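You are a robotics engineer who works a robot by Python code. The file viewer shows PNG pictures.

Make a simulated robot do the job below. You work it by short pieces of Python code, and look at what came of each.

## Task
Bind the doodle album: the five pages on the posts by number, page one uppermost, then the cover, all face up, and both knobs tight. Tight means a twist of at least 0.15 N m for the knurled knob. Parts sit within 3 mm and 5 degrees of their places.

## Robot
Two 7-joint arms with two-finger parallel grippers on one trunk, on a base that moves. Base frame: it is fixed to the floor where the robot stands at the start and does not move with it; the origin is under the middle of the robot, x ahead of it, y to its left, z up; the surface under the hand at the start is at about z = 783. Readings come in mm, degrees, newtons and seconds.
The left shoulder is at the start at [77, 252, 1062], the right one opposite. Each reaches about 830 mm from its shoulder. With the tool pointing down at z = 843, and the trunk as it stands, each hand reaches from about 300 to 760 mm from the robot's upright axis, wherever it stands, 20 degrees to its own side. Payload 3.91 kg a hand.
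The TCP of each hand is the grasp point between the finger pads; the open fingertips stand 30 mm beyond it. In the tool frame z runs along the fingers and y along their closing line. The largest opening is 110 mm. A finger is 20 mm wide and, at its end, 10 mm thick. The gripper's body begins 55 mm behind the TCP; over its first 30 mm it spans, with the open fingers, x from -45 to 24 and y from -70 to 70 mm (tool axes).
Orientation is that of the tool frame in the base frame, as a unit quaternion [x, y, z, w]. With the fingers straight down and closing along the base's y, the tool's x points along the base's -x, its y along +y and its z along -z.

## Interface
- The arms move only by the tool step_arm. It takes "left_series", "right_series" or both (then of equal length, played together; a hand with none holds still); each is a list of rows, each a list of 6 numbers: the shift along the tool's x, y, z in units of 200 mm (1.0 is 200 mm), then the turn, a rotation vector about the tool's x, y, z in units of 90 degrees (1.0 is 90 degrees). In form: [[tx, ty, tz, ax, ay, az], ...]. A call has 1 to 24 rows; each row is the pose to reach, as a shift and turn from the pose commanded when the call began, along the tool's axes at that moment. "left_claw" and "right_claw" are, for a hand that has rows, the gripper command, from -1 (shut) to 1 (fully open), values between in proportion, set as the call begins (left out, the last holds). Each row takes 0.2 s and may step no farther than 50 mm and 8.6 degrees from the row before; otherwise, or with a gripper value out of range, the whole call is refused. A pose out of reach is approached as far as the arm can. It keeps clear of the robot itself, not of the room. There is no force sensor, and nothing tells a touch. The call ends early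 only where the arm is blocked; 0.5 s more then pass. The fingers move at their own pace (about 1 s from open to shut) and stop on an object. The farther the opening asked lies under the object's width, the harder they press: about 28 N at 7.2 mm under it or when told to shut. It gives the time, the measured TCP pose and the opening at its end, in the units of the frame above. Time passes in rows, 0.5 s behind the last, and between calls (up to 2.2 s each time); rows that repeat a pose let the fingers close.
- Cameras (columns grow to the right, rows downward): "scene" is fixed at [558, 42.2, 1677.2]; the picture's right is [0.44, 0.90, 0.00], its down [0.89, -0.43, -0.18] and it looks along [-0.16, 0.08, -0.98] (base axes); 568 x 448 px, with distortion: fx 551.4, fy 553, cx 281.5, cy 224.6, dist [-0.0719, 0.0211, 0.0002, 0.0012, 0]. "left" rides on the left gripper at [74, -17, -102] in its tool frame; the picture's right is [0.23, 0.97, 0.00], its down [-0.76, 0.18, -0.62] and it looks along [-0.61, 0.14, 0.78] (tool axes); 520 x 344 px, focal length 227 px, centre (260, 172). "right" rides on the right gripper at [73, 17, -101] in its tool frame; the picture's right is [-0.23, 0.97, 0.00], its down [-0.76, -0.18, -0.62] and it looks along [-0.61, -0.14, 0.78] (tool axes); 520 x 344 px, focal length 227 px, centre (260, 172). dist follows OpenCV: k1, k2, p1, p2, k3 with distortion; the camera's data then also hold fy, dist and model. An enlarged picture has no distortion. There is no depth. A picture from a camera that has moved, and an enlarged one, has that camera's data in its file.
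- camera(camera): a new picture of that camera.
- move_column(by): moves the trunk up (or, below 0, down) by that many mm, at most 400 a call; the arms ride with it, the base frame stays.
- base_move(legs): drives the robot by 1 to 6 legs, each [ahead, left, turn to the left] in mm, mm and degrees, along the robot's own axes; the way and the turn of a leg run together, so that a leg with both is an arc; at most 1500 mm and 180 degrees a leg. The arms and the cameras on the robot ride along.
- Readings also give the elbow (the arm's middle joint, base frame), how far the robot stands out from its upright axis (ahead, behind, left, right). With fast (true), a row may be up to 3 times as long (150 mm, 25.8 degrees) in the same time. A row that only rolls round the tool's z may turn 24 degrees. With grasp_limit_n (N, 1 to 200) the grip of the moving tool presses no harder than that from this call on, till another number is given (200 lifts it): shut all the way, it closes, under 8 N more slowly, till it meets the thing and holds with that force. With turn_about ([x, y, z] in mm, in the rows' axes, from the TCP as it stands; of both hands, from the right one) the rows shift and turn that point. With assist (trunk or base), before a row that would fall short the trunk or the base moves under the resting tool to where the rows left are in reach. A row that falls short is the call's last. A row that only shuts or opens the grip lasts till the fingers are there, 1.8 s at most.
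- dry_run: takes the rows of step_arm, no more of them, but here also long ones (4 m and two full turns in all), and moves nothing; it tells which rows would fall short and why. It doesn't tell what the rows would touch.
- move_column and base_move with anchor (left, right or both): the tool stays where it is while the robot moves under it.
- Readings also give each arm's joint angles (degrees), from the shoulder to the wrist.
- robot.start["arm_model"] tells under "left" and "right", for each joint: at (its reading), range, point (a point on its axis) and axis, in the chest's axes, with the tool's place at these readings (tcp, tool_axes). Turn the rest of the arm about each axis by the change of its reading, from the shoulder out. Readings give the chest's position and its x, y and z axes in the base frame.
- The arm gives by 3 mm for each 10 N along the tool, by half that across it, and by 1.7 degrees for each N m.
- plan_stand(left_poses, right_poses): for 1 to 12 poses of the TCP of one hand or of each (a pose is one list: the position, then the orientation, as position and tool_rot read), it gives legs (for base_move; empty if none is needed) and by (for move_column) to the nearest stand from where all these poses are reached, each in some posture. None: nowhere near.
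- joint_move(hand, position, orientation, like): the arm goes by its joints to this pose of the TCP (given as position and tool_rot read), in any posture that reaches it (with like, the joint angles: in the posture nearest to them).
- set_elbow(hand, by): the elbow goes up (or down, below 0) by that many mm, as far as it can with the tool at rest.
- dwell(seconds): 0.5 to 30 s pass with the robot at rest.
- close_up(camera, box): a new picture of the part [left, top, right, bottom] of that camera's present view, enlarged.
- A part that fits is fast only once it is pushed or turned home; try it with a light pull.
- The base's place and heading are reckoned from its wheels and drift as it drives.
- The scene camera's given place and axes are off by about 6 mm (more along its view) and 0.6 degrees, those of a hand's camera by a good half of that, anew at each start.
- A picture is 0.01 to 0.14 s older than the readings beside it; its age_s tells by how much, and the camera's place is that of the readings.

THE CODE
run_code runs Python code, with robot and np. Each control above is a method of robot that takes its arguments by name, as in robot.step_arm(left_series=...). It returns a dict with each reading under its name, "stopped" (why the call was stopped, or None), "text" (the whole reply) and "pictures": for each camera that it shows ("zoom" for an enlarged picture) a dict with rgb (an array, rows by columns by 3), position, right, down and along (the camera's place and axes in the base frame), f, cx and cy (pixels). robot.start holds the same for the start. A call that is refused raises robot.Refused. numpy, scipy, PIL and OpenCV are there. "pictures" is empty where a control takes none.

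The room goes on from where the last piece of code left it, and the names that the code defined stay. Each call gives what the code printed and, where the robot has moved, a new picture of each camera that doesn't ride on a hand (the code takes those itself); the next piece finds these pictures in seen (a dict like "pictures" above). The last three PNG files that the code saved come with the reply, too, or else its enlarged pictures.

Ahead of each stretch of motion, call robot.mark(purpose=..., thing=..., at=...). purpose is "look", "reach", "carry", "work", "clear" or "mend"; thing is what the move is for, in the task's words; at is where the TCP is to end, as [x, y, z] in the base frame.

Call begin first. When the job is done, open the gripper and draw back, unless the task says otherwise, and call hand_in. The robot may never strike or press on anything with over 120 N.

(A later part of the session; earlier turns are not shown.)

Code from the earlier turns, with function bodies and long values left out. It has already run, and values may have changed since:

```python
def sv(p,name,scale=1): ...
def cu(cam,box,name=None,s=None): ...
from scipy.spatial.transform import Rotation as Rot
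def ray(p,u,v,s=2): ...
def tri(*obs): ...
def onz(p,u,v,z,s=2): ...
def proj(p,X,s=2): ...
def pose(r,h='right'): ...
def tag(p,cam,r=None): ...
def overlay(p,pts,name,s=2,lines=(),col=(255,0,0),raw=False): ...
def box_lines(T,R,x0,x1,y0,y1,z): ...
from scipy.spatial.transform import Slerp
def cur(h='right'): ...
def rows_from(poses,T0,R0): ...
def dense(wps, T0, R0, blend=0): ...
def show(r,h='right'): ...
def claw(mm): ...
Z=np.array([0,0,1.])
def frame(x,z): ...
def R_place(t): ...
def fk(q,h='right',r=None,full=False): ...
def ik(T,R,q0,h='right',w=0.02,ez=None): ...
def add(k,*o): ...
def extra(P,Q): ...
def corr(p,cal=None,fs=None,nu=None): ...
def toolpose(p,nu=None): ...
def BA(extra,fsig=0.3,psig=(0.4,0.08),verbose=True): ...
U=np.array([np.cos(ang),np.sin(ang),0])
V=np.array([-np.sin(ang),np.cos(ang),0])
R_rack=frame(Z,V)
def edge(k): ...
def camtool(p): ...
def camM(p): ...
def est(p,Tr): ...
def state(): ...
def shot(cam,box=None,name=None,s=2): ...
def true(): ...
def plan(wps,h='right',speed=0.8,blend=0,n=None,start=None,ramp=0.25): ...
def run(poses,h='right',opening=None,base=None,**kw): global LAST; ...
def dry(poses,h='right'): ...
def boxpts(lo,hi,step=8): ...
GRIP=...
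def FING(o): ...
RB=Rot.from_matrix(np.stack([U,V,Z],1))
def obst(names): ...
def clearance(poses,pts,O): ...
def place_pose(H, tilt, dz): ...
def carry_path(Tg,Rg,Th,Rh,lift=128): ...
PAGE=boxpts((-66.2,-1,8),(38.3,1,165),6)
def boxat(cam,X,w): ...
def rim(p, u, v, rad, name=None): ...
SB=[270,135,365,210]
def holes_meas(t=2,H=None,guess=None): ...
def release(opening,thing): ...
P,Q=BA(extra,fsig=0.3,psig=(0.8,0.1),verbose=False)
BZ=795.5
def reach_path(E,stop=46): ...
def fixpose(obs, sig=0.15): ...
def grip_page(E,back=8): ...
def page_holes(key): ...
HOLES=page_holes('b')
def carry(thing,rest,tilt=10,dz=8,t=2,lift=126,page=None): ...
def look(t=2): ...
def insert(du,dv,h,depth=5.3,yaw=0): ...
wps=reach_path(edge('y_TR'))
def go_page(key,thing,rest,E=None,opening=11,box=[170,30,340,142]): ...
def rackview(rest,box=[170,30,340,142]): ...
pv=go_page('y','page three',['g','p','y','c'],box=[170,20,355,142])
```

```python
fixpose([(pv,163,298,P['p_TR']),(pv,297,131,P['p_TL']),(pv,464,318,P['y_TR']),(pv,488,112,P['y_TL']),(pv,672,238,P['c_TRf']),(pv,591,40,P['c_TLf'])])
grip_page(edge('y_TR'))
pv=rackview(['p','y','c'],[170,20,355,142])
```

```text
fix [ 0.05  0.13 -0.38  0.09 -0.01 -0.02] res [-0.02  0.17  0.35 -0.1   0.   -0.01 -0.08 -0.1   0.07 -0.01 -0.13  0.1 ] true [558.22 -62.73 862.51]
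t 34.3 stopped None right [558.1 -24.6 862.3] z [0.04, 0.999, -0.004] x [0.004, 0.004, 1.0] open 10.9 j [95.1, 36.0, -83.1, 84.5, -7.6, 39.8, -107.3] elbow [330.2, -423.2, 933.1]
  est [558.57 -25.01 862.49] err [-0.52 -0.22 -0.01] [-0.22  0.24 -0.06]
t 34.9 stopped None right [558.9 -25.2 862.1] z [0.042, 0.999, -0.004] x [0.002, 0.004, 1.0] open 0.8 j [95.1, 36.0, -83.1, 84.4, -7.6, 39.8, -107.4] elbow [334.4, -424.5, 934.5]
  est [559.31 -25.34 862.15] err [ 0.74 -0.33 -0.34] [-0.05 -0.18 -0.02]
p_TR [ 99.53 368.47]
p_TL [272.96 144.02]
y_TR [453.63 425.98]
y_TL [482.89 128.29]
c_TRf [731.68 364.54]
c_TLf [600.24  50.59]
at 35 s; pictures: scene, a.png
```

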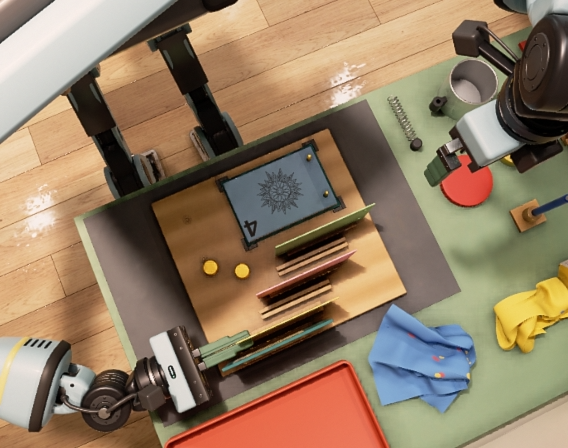

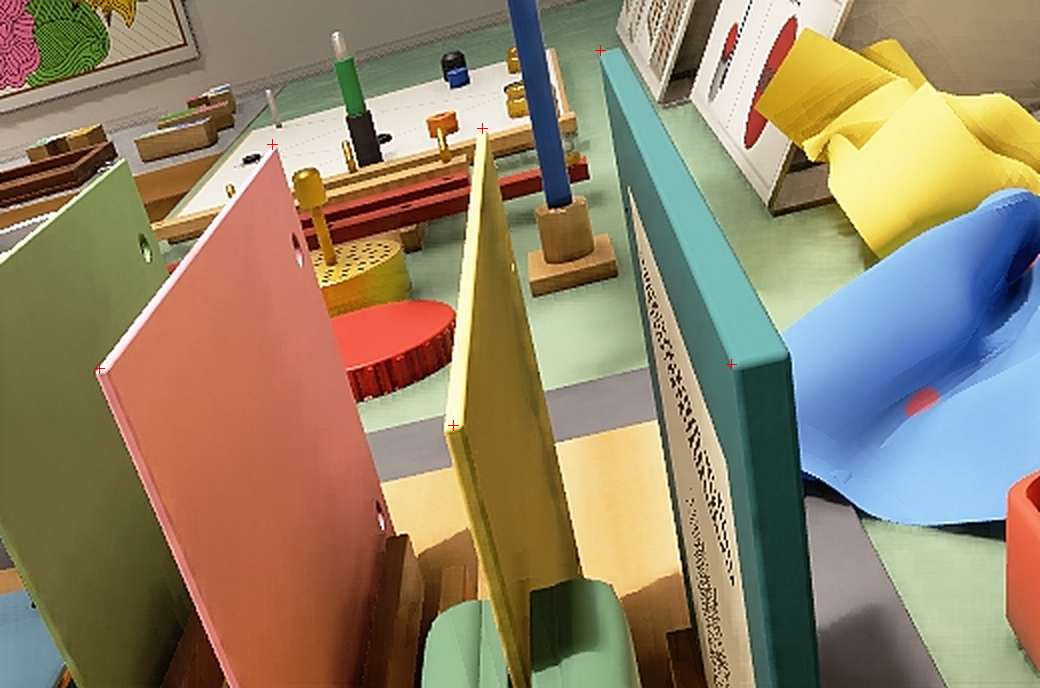

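```python
fixpose([(pv,103,372,P['p_TR']),(pv,275,149,P['p_TL']),(pv,736,368,P['c_TRf']),(pv,601,55,P['c_TLf'])])
HOLES=page_holes('y');print(HOLES)
M=carry('page three',['g','p','c'])
```

```text
fix [-0.24 -0.13  0.43  0.14  0.03 -0.04] res [ 0.    0.04 -0.05 -0.12 -0.07 -0.01  0.11  0.06] true [559.07 -25.47 862.59]
corner in tool [ 37.52  -0.14 165.54]
[[-47.96   0.   153.39]
 [ 18.24   0.   153.23]]
{'g': (58.6, 63), 'p': (47.5, 11), 'c': (7.4, 0), 'knobA': (13.7, 79), 'knobB': (49.5, 79), 'peg': (12.2, 79), 'peg2': (15.7, 79), 'board': (17.3, 79), 'table': (27.8, 79)}
{'g': (19.1, 27), 'p': (18.5, 19), 'c': (22.1, 0), 'knobA': (77.4, 69), 'knobB': (56.6, 69), 'peg': (92.2, 69), 'peg2': (93.0, 69), 'board': (32.0, 69), 'table': (42.5, 69)}
t 39.4 stopped None right [385.4  57.6 856.9] z [0.031, 0.984, -0.173] x [1.0, -0.031, -0.0] open 0.8 j [101.8, 36.9, -100.5, 120.5, 16.9, 0.8, -43.1] elbow [341.3, -430.2, 957.8]
  est [386.06  57.16 856.24] err [-1.83 -0.64 -0.88] [-0.12  0.01  0.38]
postN pred [462.05 215.43] rim [466.36 224.96] 25.6 0.45 mid rel [-1.38 -1.12  6.83]
postF pred [672.48 653.82] rim [676.03 662.49] 26.4 0.35 mid rel [-1.55 -0.72  6.83]
tip pred [399.11 330.59]
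at 39 s; pictures: scene, a.png, b.png
```

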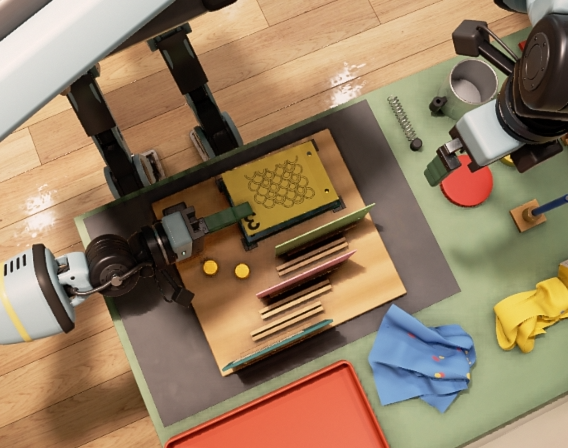

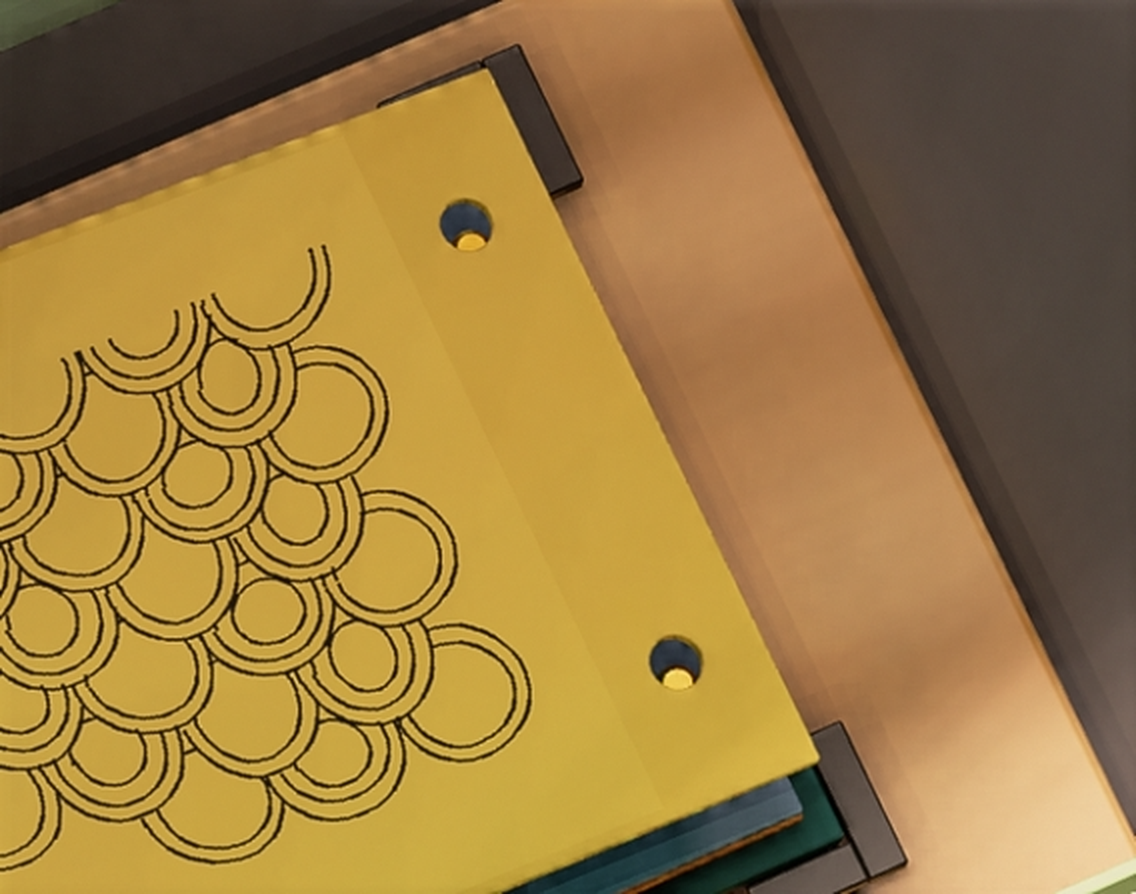

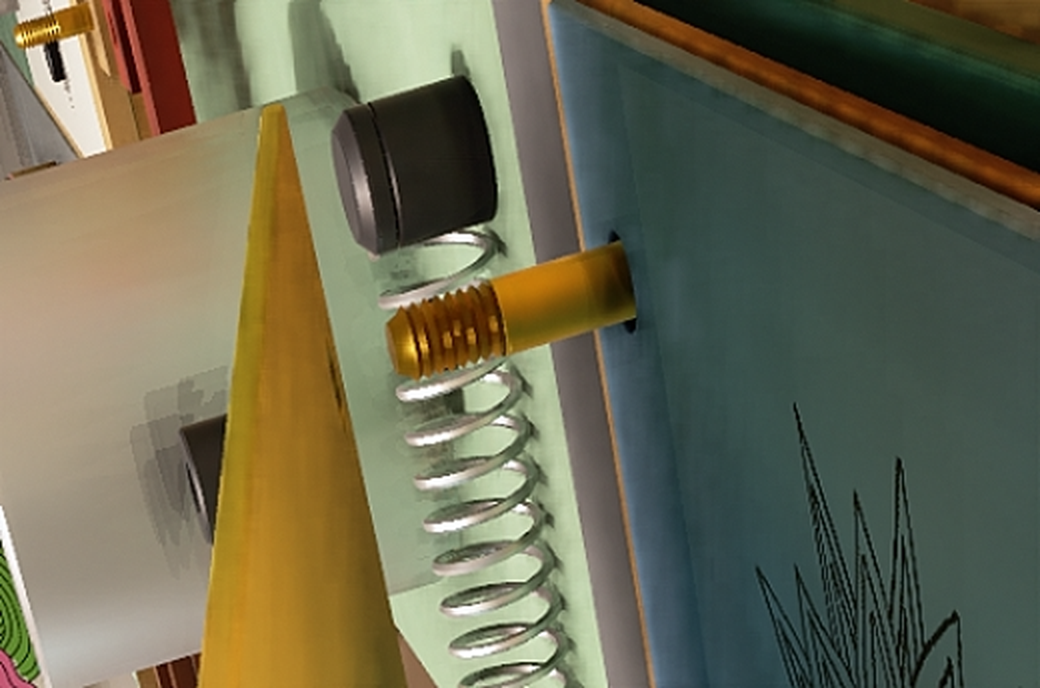

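```python
def solve(M,tip,t=2):
    s,c,v=M;fixpose([(v,*tip,P['postF'])],sig=0.1)
    T,R=true();n=R.apply([0,1,0]);rel=[]
    for i,k in enumerate(('postN','postF')):
        top=T+R.apply(HOLES[i])-n*t/2;o,d=ray(corr(s),*c[i]);X=o+d*((top-o)@n)/(d@n);rel.append(RB.inv().apply(X+n*t/2-P[k]))
    rel=np.array(rel);m=rel.mean(0);yaw=-np.degrees((rel[1,1]-rel[0,1])/66);print(rel,m,yaw);return m,yaw
m,yaw=solve(M,(389,345))
insert(m[0],m[1],m[2],yaw=yaw)
```

```text
fix [ 0.79  0.02 -1.01 -0.02 -0.   -0.02] res [ 0.01 -0.01] true [386.86  57.17 855.23]
[[-1.66 -0.92  5.74]
 [-1.75 -0.52  5.74]] [-1.71 -0.72  5.74] -0.3467132480544907
t 40.8 stopped None right [386.7  57.9 844.6] z [0.038, 0.984, -0.173] x [0.999, -0.038, 0.002] open 0.8 j [99.7, 36.6, -100.0, 119.4, 15.9, 0.9, -43.9] elbow [337.8, -426.9, 947.7]
  est [387.4   58.17 844.23] err [-0.27  0.4   0.04] [-0.01 -0.06 -0.29]
at 41 s; pictures: scene, a.png, b.png
```

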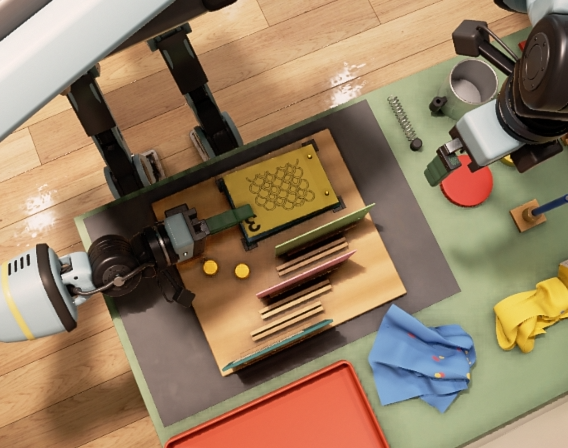

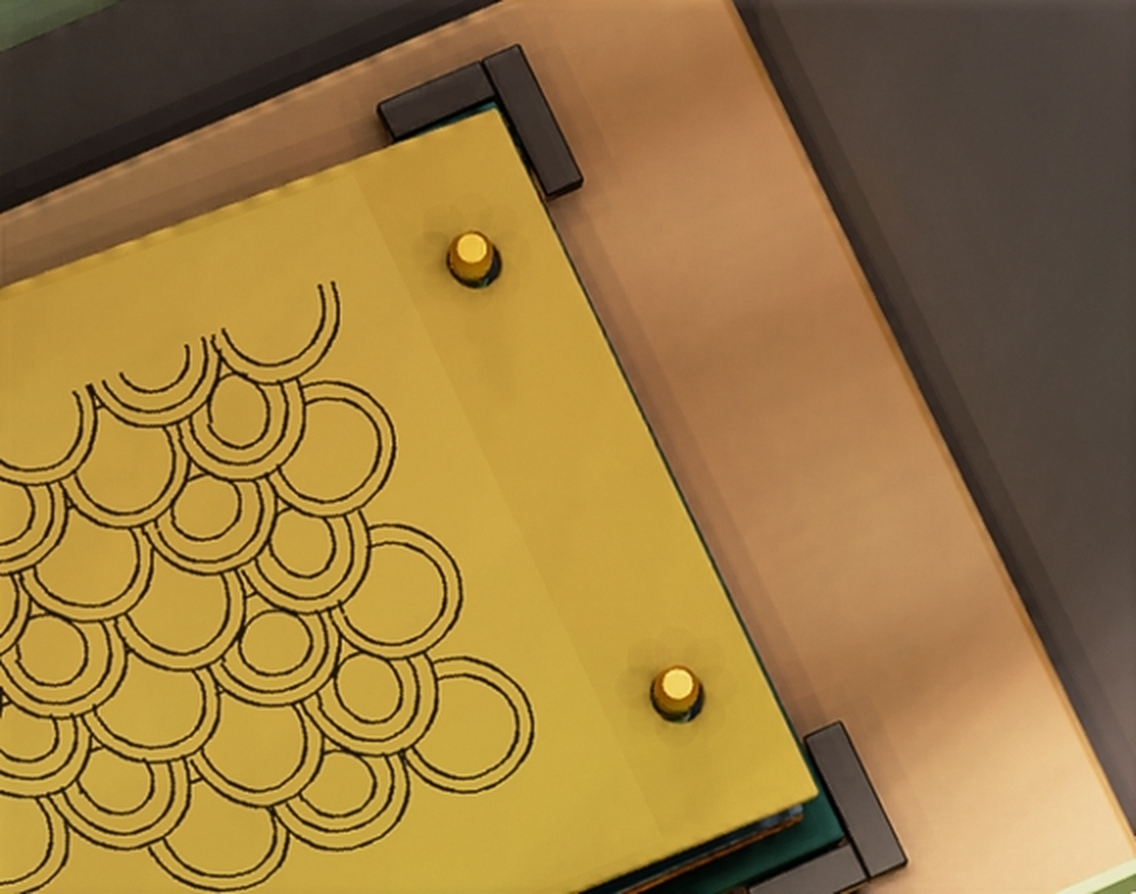

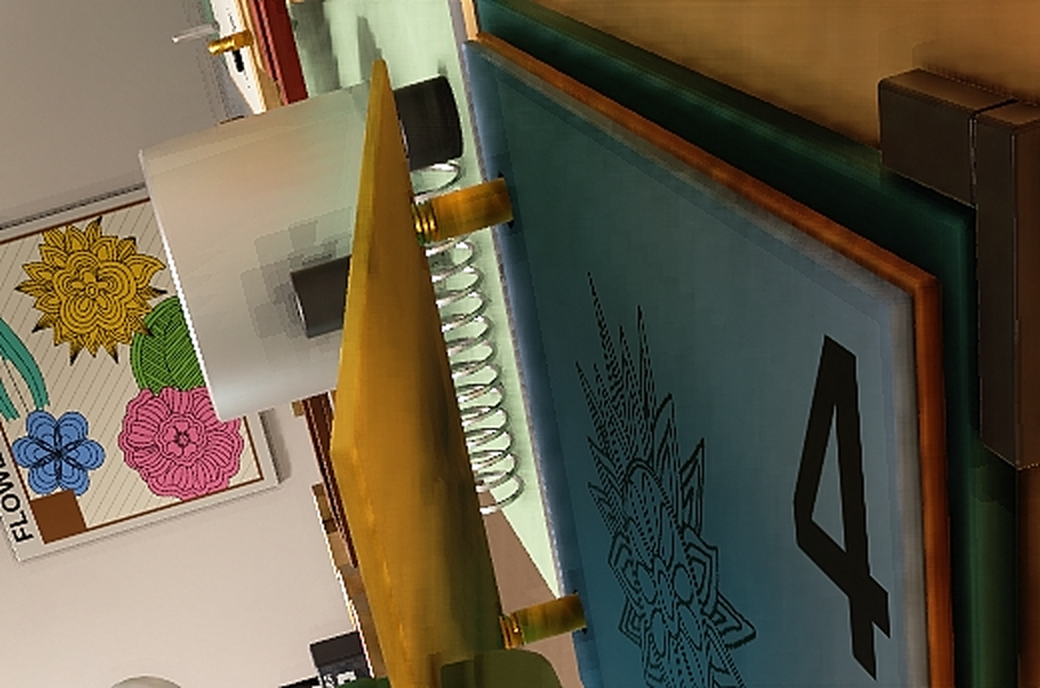

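```python
release(40,'page three')
shot('scene',[205,130,365,256],'b.png');shot('right',[225,20,425,152],'c.png')
E2=edge('g_TR')+Z*1.5
wps=reach_path(E2);G_=np.vstack([GRIP,FING(11)])
print(clearance(plan(wps+[(E2-V*8,R_rack)],n=70,blend=0.5),G_,obst(['g','p','c'])))
dry(plan(wps+[(E2-V*8,R_rack)],n=19,blend=0.5,ramp=0.15))
```

```text
t 43.2 stopped None right [384.7  15.8 848.3] z [0.039, 0.984, -0.173] x [0.999, -0.04, 0.001] open 40.0 j [102.5, 44.0, -102.8, 122.7, 15.3, 5.4, -43.2] elbow [319.1, -462.5, 970.7]
  est [386.21  15.29 848.15] err [ 0.47 -0.91  0.93] [-0.03 -0.16  0.05]
{'g': (4.4, 69), 'p': (13.2, 69), 'c': (67.4, 69), 'knobA': (7.2, 69), 'knobB': (10.2, 69), 'peg': (19.9, 68), 'peg2': (36.7, 0), 'board': (8.8, 0), 'table': (19.3, 0)}
every row is in reach
at 43 s; pictures: scene, b.png, c.png
```

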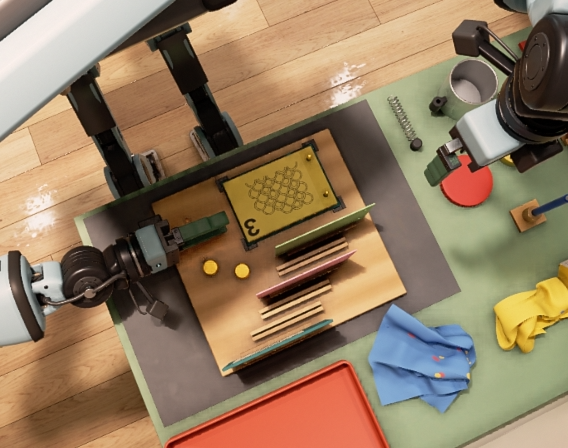

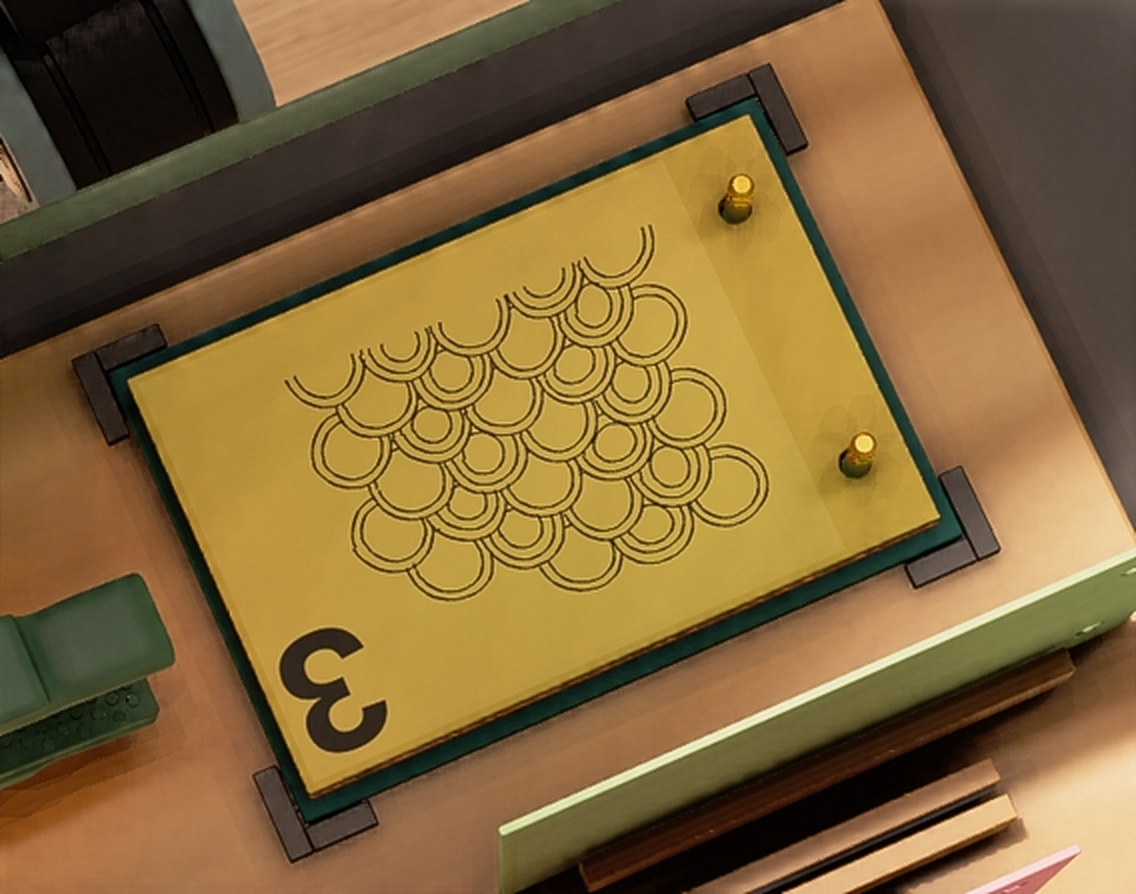

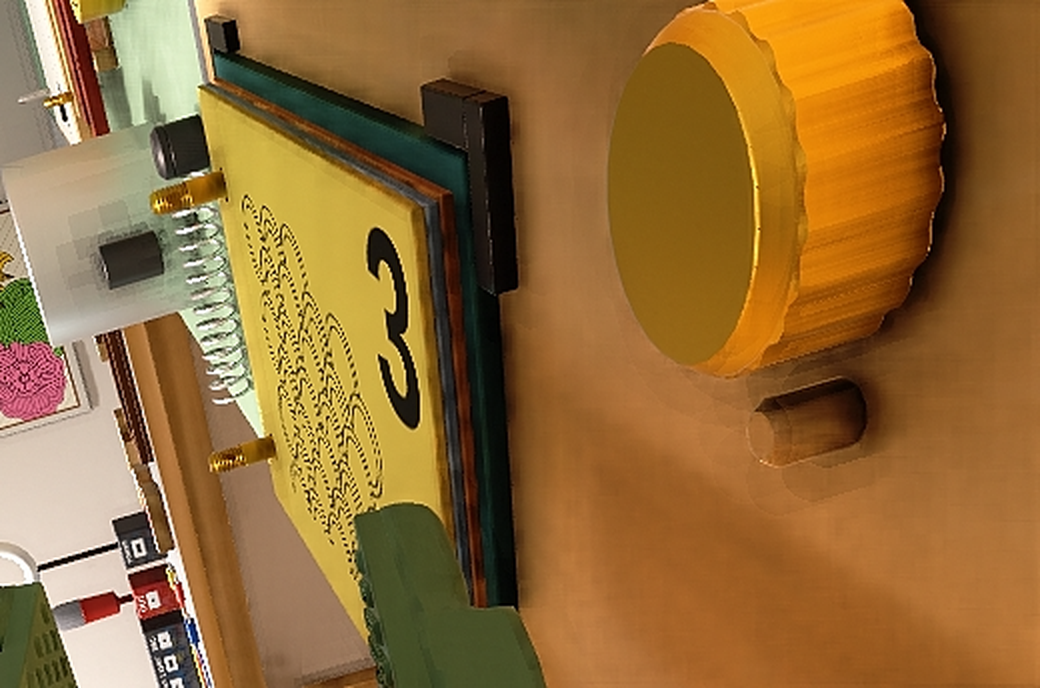

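```python
pv=go_page('g','page two',['g','p','c'],E=E2,box=[215,20,400,142])
```

```text
{'g': (15.6, 59), 'p': (28.6, 59), 'c': (67.4, 59), 'knobA': (7.3, 59), 'knobB': (45.1, 59), 'peg': (21.7, 59), 'peg2': (36.7, 0), 'board': (8.8, 0), 'table': (19.3, 0)}
t 47.0 stopped None right [460.4  46.1 863.2] z [0.041, 0.999, 0.001] x [0.005, -0.001, 1.0] open 11.0 j [87.6, 35.1, -81.1, 105.0, -18.7, 19.2, -101.8] elbow [317.5, -420.0, 897.8]
  est [461.31  45.82 863.43] err [-0.53  0.52 -0.57] [ 0.05  0.27 -0.33]
g_TR [218.54 323.1 ]
g_TL [232.81 110.26]
p_TR [811.32 362.59]
p_TL [505.35  81.82]
c_TRf [7251.43  265.93]
c_TLf [1217.82  -91.01]
at 47 s; pictures: scene, a.png
```

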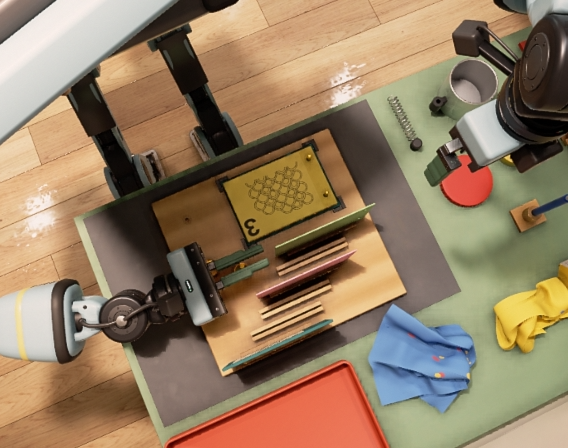

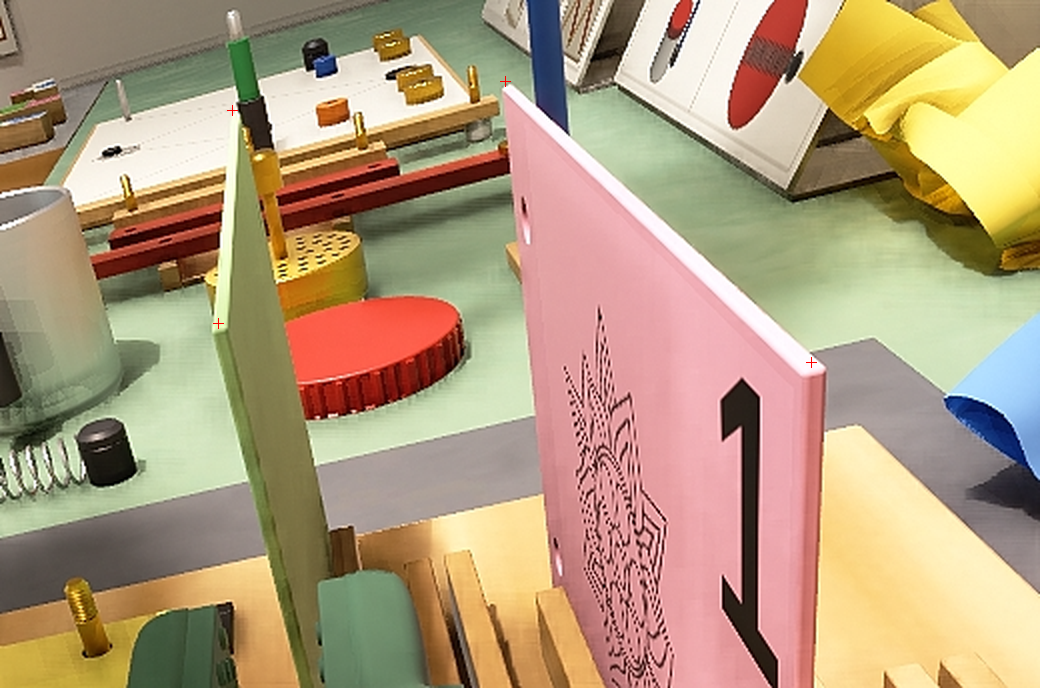

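```python
fixpose([(pv,221,330,P['g_TR']),(pv,234,115,P['g_TL']),(pv,816,374,P['p_TR']),(pv,507,87,P['p_TL'])])
grip_page(E2)
pv=rackview(['g','p'],[235,20,520,208])
```

```text
fix [-0.12  0.63  0.71  0.02 -0.01 -0.02] res [ 0.01  0.07  0.02 -0.06 -0.03 -0.05 -0.01  0.02] true [461.18  46.45 864.14]
t 48.1 stopped None right [463.8  82.9 864. ] z [0.028, 1.0, -0.002] x [-0.002, 0.002, 1.0] open 11.0 j [89.1, 29.2, -82.5, 101.6, -20.1, 17.2, -100.7] elbow [333.2, -389.1, 896.5]
  est [463.41  82.66 864.  ] err [ 0.07 -0.61  0.  ] [-0.15 -0.15  0.35]
t 48.7 stopped None right [464.3  82.5 863.9] z [0.034, 0.999, -0.002] x [-0.004, 0.002, 1.0] open 1.2 j [89.1, 29.2, -82.5, 101.7, -20.1, 17.0, -100.7] elbow [333.2, -389.1, 896.5]
  est [464.24  82.15 863.68] err [ 0.83 -0.51 -0.32] [-0.07 -0.03 -0.15]
g_TR [ 56.62 285.89]
g_TL [77.45 89.53]
p_TR [578.23 381.  ]
p_TL [278.94  76.52]
at 49 s; pictures: scene, a.png
```

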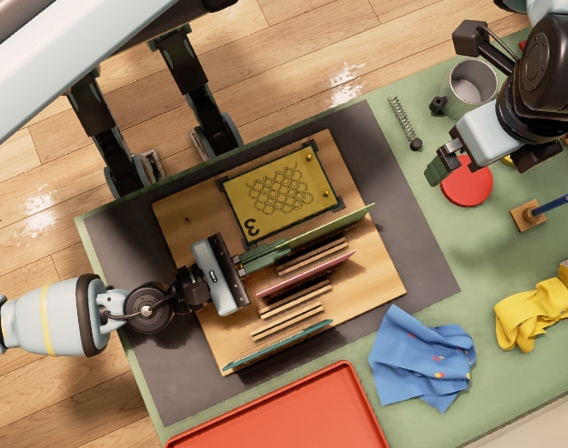

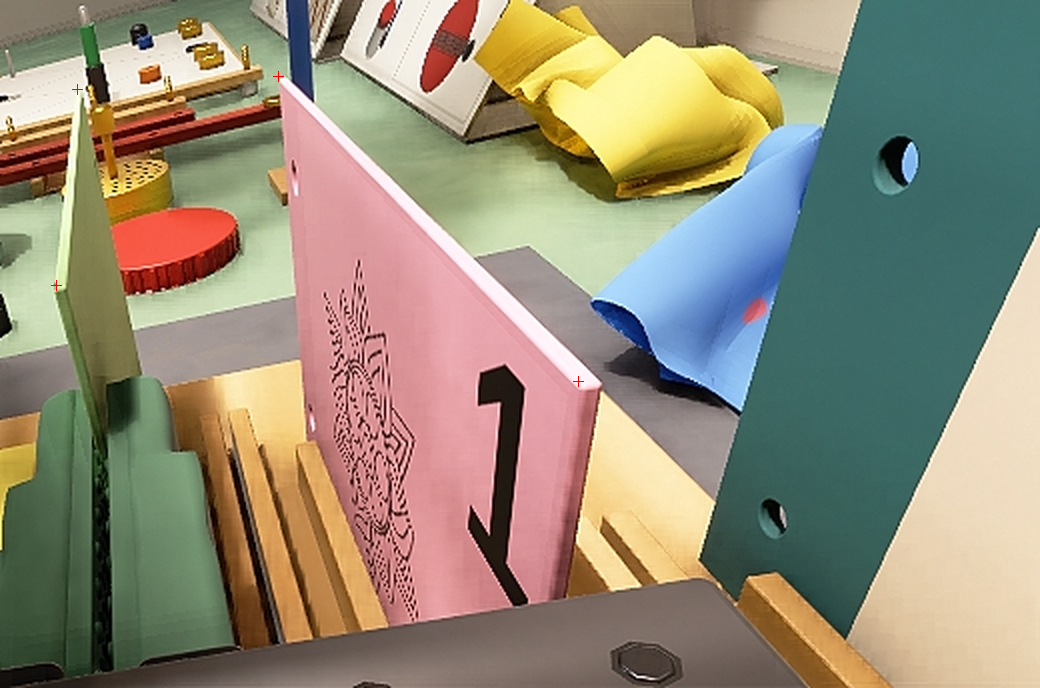

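```python
fixpose([(pv,591,388,P['p_TR']),(pv,281,80,P['p_TL'])])
HOLES=page_holes('g');print(HOLES)
ch=shot('right',[440,40,520,93],'a.png');ch2=shot('right',[405,135,485,188],'b.png')
def low_path(Tg,Rg,Th,Rh,lift=38):
    sl=Slerp([0,1],Rot.concatenate([Rg,Rh]));a=Tg+Z*lift;b=Th+Z*28
    return [(a,Rg),(a*0.5+b*0.5+Z*10,sl(0.42)),(b,sl(0.95)),(Th,Rh)]
def obst2(rest):
    O=obst(rest)
    for k in('postN','postF'):O[k]=(P[k],np.array([-3,-3,-24]),np.array([3,3,0]))
    for i,k in enumerate('gbpoy'):
        for s,(lo,hi) in enumerate(((-8,-1.6),(1.6,8))):O['rail'+k+str(s)]=(np.array([P[k+'_TR'][0],P[k+'_TR'][1],BZ]),np.array([lo,18,0]),np.array([hi,139,15]))
    return O
Tg,Rg=true();Th,Rh=place_pose(HOLES,10,8);wps=low_path(Tg,Rg,Th,Rh);fine=plan(wps,n=80,blend=0.5)
O=obst2(['p','c']);print(clearance(fine,np.vstack([GRIP,FING(2)]),O));print(clearance(fine[14:],PAGE,O));print(fine[14][0]-Tg)
dry(plan(wps,n=17,blend=0.5,ramp=0.17))
```

```text
fix [-0.56  0.94  0.53  0.06 -0.01 -0.12] res [-0.11  0.04  0.07 -0.06] true [463.68  83.09 864.21]
corner in tool [ 35.96  -0.04 164.93]
[[-49.52   0.   152.81]
 [ 16.68   0.   152.63]]
{'p': (13.2, 7), 'c': (66.8, 0), 'knobA': (8.0, 0), 'knobB': (11.0, 0), 'peg': (11.6, 79), 'peg2': (16.8, 79), 'board': (17.2, 79), 'table': (27.7, 79), 'postN': (125.7, 79), 'postF': (103.2, 0), 'railg0': (44.0, 0), 'railg1': (44.1, 0), 'railb0': (42.2, 0), 'railb1': (43.4, 0), 'railp0': (42.8, 0), 'railp1': (42.9, 0), 'railo0': (32.1, 0), 'railo1': (36.7, 0), 'raily0': (45.6, 0), 'raily1': (53.4, 0)}
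{'p': (50.4, 0), 'c': (124.3, 0), 'knobA': (77.8, 65), 'knobB': (51.4, 4), 'peg': (92.7, 65), 'peg2': (93.4, 65), 'board': (31.9, 65), 'table': (42.4, 65), 'postN': (6.6, 65), 'postF': (6.7, 65), 'railg0': (23.5, 0), 'railg1': (24.4, 0), 'railb0': (32.1, 0), 'railb1': (39.3, 0), 'railp0': (52.6, 0), 'railp1': (61.3, 0), 'railo0': (75.9, 0), 'railo1': (85.1, 0), 'raily0': (100.0, 0), 'raily1': (109.3, 0)}
[-3.06 -1.02 37.08]
every row is in reach
at 49 s; pictures: scene, a.png, b.png
```

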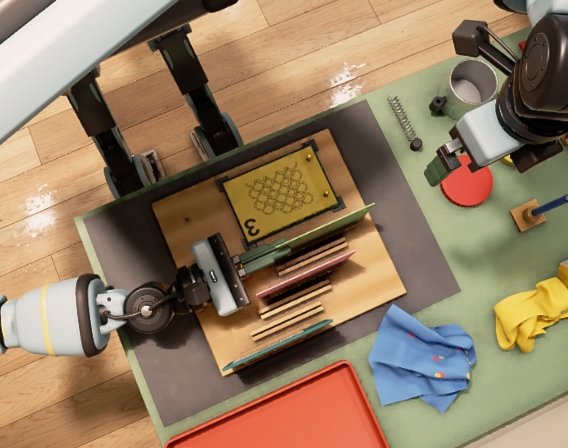

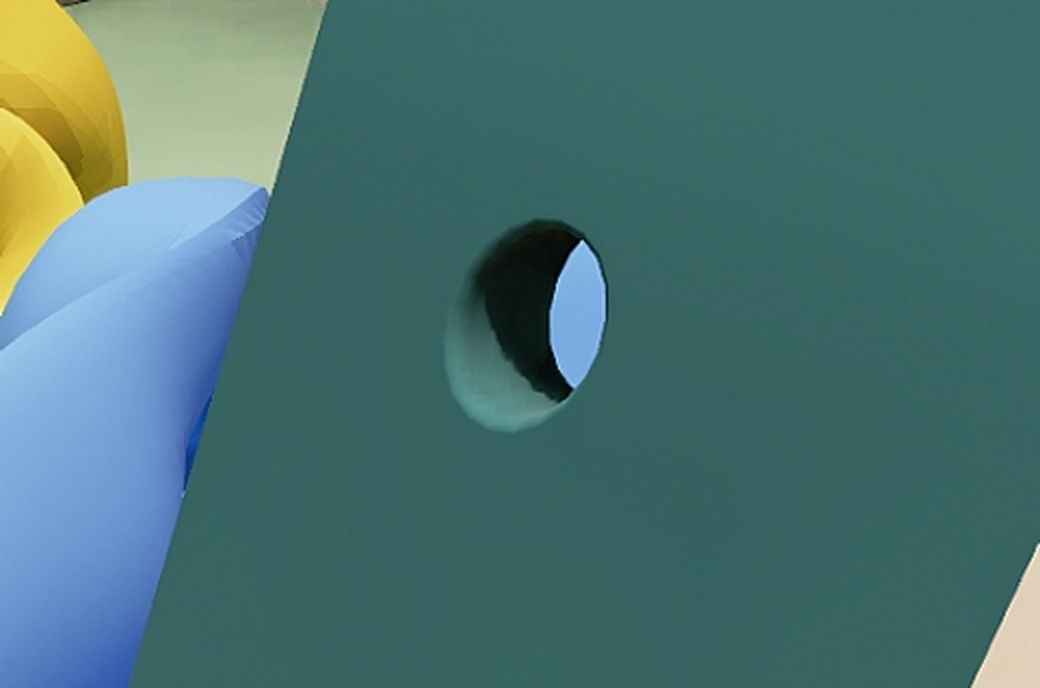

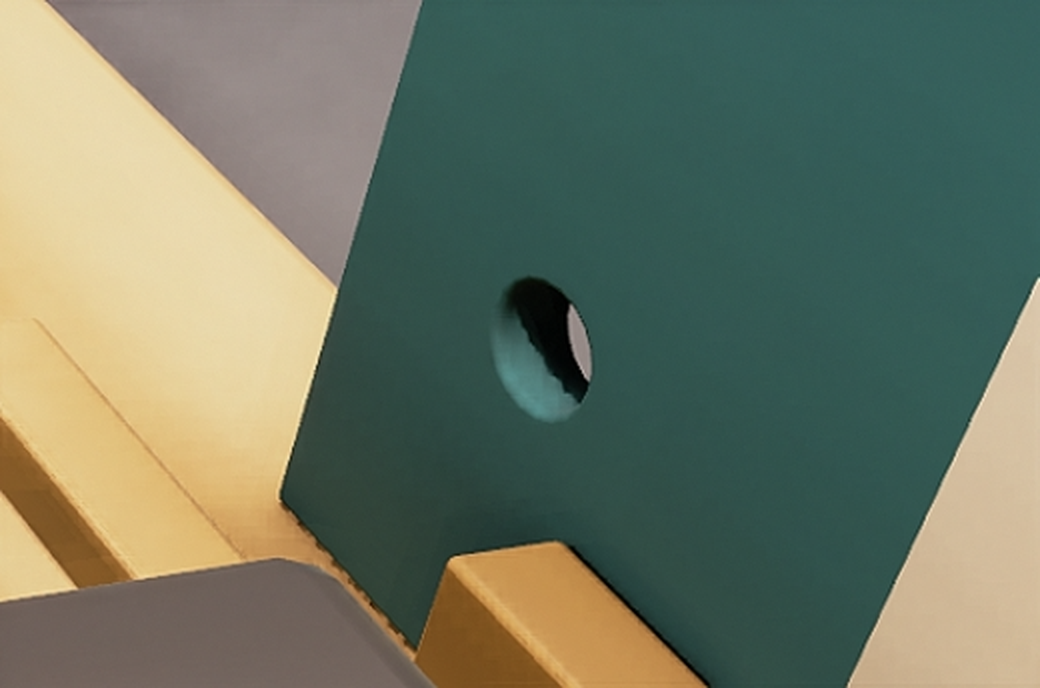

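```python
def oncover(p,u,v):
    o,d=ray(corr(p),u,v);return RB.inv().apply(o+d*((P['c_TRf']-o)@U)/(d@U)-P['c_TRf'])
print([oncover(ch,*uv) for uv in((526,325),(540,219),(508,432),(444,350),(608,300))]);print([oncover(ch2,*uv) for uv in((541,349),(530,277),(552,422),(280,499))]);print(RB.inv().apply(P['c_TLf']-P['c_TRf']))
def carry_low(thing,rest,tilt=10,dz=8,t=2,lift=42,n=18,page=None):
    Tg,Rg=true();Th,Rh=place_pose(HOLES,tilt,dz);wps=low_path(Tg,Rg,Th,Rh,lift)
    fine=plan(wps,n=80,blend=0.5);O=obst2(rest)
    c1=clearance(fine,np.vstack([GRIP,FING(2)]),O);c2=clearance(fine[14:],PAGE if page is None else page,O)
    print(sorted(c1.items(),key=lambda x:x[1])[:4]);print(sorted(c2.items(),key=lambda x:x[1])[:5])
    assert min(v[0] for v in list(c1.values())+list(c2.values()))>5
    robot.mark(purpose='carry',thing=thing,at=[float(x) for x in Th-Z*(dz+5)])
    run(plan(wps,n=n,blend=0.5,ramp=0.17))
    return look(t)
M=carry_low('page two',['p','c'])
```

```text
[array([ -0.  , 147.96, -24.01]), array([ -0.  , 149.08, -20.14]), array([  0.  , 146.99, -28.08]), array([  0.  , 151.69, -25.94]), array([ -0.  , 144.46, -22.21])]
[array([  0.  , 147.95, -90.14]), array([ -0.  , 150.31, -86.88]), array([  0.  , 145.56, -93.47]), array([  -0.  ,  163.88, -114.23])]
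[  0.12 164.81  -0.18]
[('knobA', (8.0, 0)), ('knobB', (11.0, 0)), ('peg', (11.6, 79)), ('p', (13.2, 7))]
[('postN', (6.6, 65)), ('postF', (6.7, 65)), ('railg0', (26.6, 0)), ('railg1', (27.2, 0)), ('board', (31.9, 65))]
t 52.6 stopped None right [387.9  56.7 856. ] z [0.024, 0.986, -0.166] x [1.0, -0.024, 0.003] open 1.2 j [102.6, 36.7, -100.8, 120.0, 19.7, 1.8, -45.4] elbow [341.2, -427.8, 958.2]
  est [388.75  57.35 856.01] err [-0.76 -0.98 -1.01] [ 0.25 -0.14  0.62]
postN pred [461.65 218.35] rim [468.44 225.12] 26.5 0.38 mid rel [-1.07 -0.99  7.46]
postF pred [674.22 656.07] rim [681.14 662.36] 27.1 0.28 mid rel [-1.15 -0.24  7.61]
tip pred [414.82 356.12]
at 53 s; pictures: scene, a.png, b.png
```

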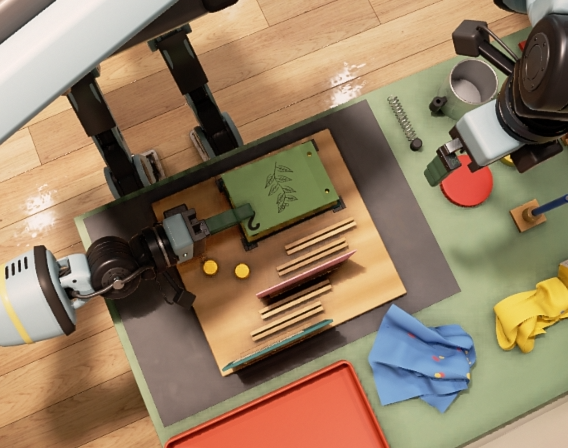

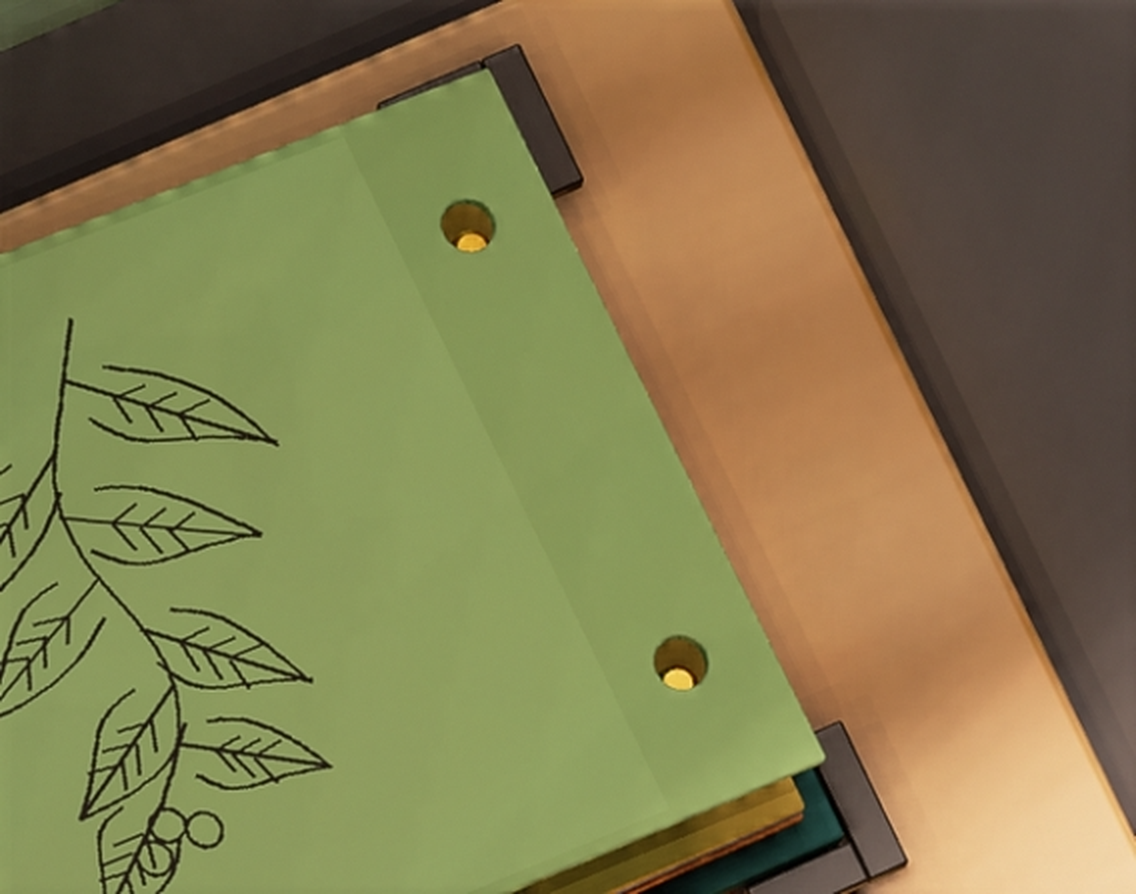

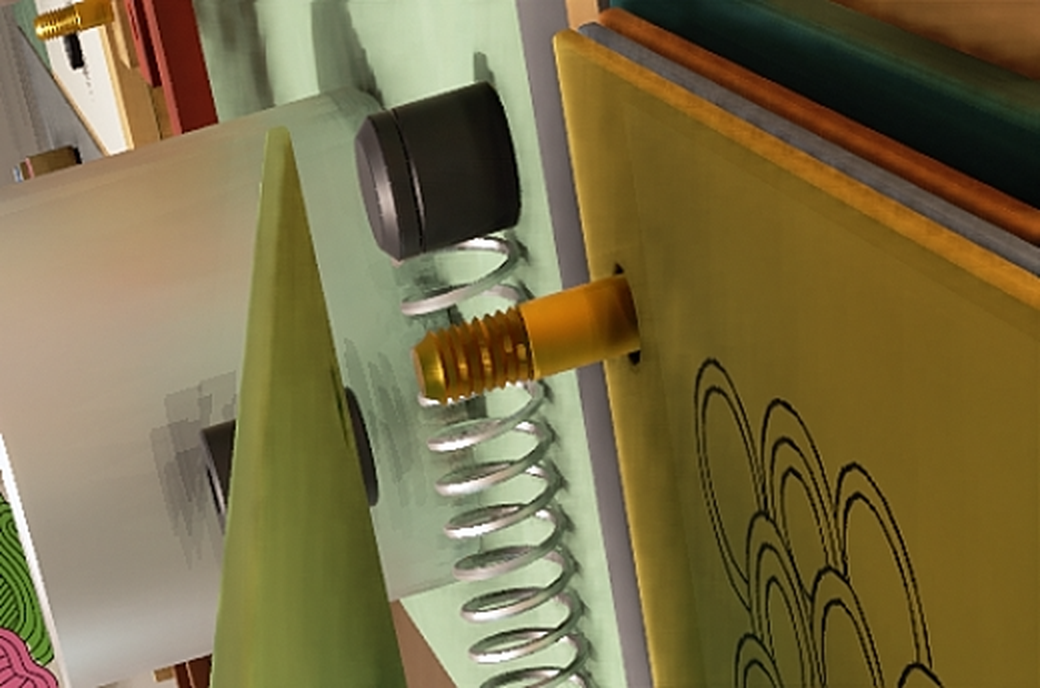

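```python
m,yaw=solve(M,(417,370))
insert(m[0]*0.9,m[1],m[2],yaw=yaw*0.8,depth=5.0)
```

```text
fix [ 1.    0.12 -0.06 -0.   -0.   -0.02] res [-0.   -0.01] true [389.75  57.47 855.95]
[[-1.09 -0.98  7.42]
 [-1.16 -0.23  7.57]] [-1.12 -0.6   7.5 ] -0.6511108692583178
t 53.9 stopped None right [390.4  56.8 844.1] z [0.038, 0.985, -0.168] x [0.999, -0.038, -0.001] open 1.2 j [99.8, 36.6, -99.9, 119.2, 18.5, 1.3, -46.4] elbow [338.1, -427.1, 947.4]
  est [390.15  57.2  844.22] err [ 0.73 -0.72  0.77] [-0.06 -0.03 -0.21]
at 54 s; pictures: scene, a.png, b.png
```

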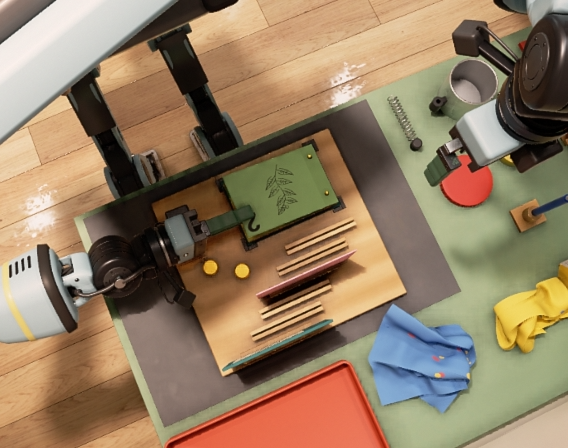

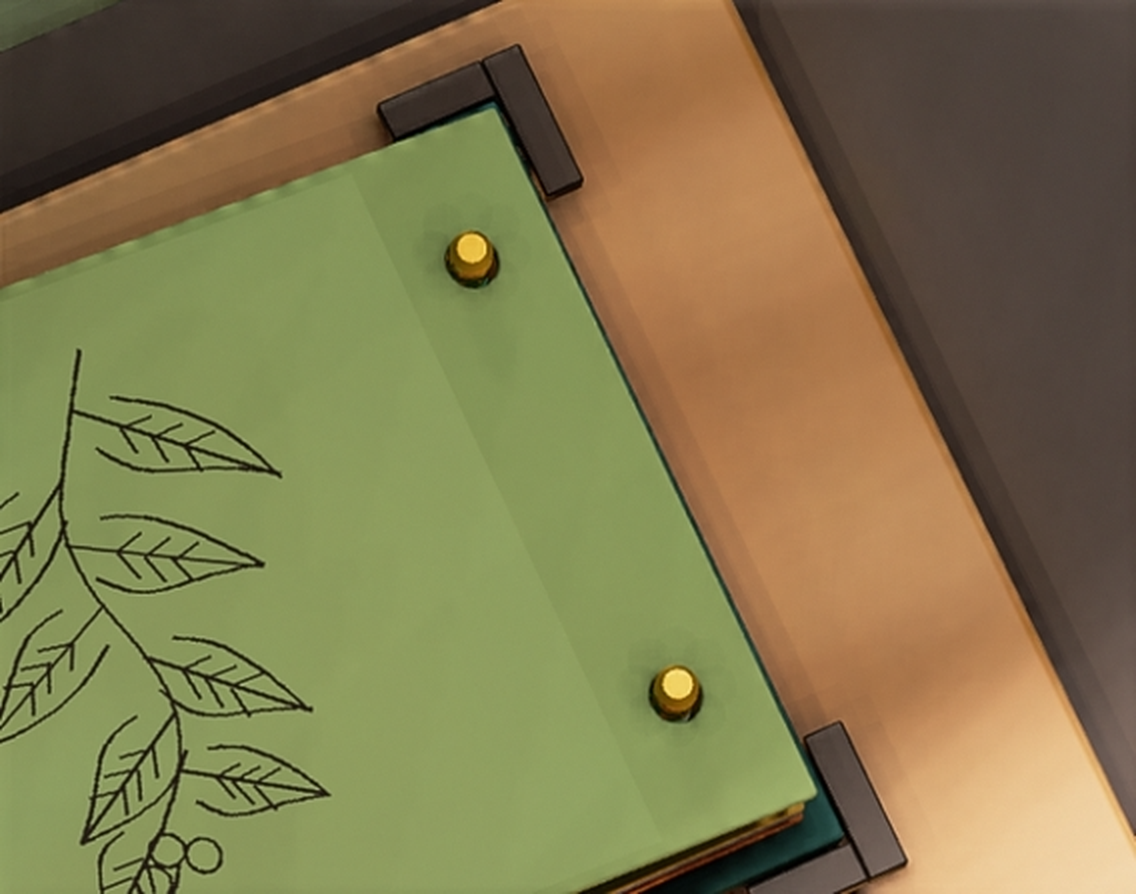

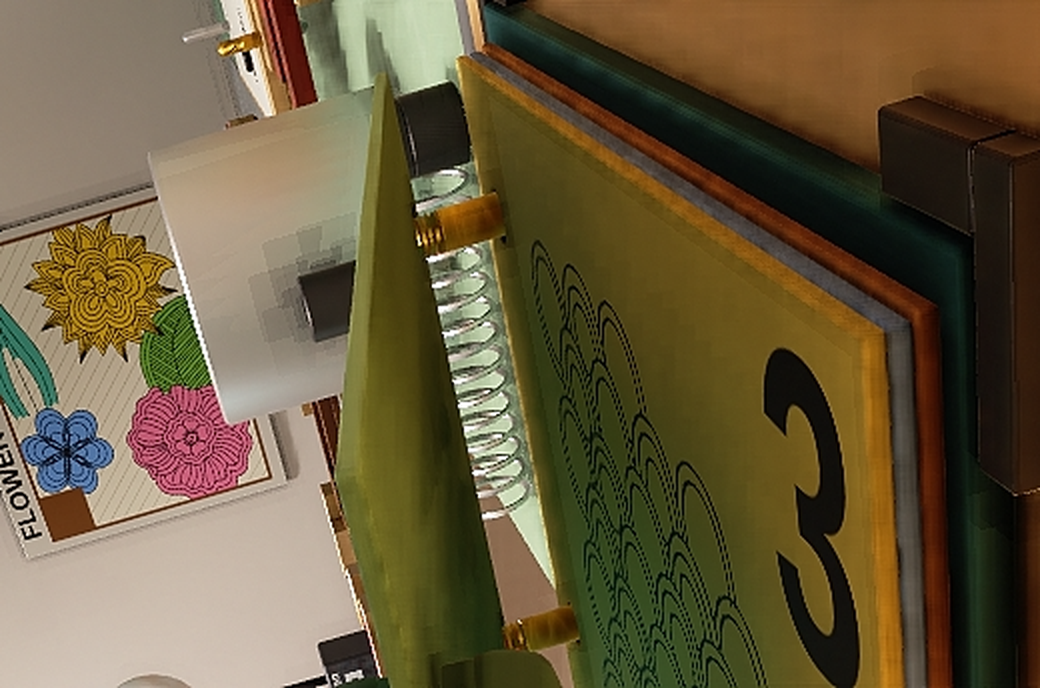

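```python
release(38,'page two')
shot('scene',[205,130,365,256],'b.png');shot('right',[225,20,425,152],'c.png')
E1=edge('p_TR')
wps=reach_path(E1)
print(sorted(clearance(plan(wps+[(E1-V*8,R_rack)],n=70,blend=0.5),G_,obst2(['p','c'])).items(),key=lambda x:x[1])[:5])
```

```text
t 56.4 stopped None right [387.2  15.9 846.6] z [0.038, 0.985, -0.168] x [0.999, -0.038, -0.001] open 37.9 j [102.3, 43.7, -102.8, 122.3, 17.7, 5.8, -45.9] elbow [318.4, -458.4, 963.1]
  est [386.82  15.81 846.45] err [-1.67  0.57 -0.77] [0.   0.13 0.06]
[('p', (4.4, 69)), ('board', (6.7, 0)), ('table', (17.2, 0)), ('c', (17.6, 69)), ('knobA', (30.7, 0))]
at 56 s; pictures: scene, b.png, c.png
```

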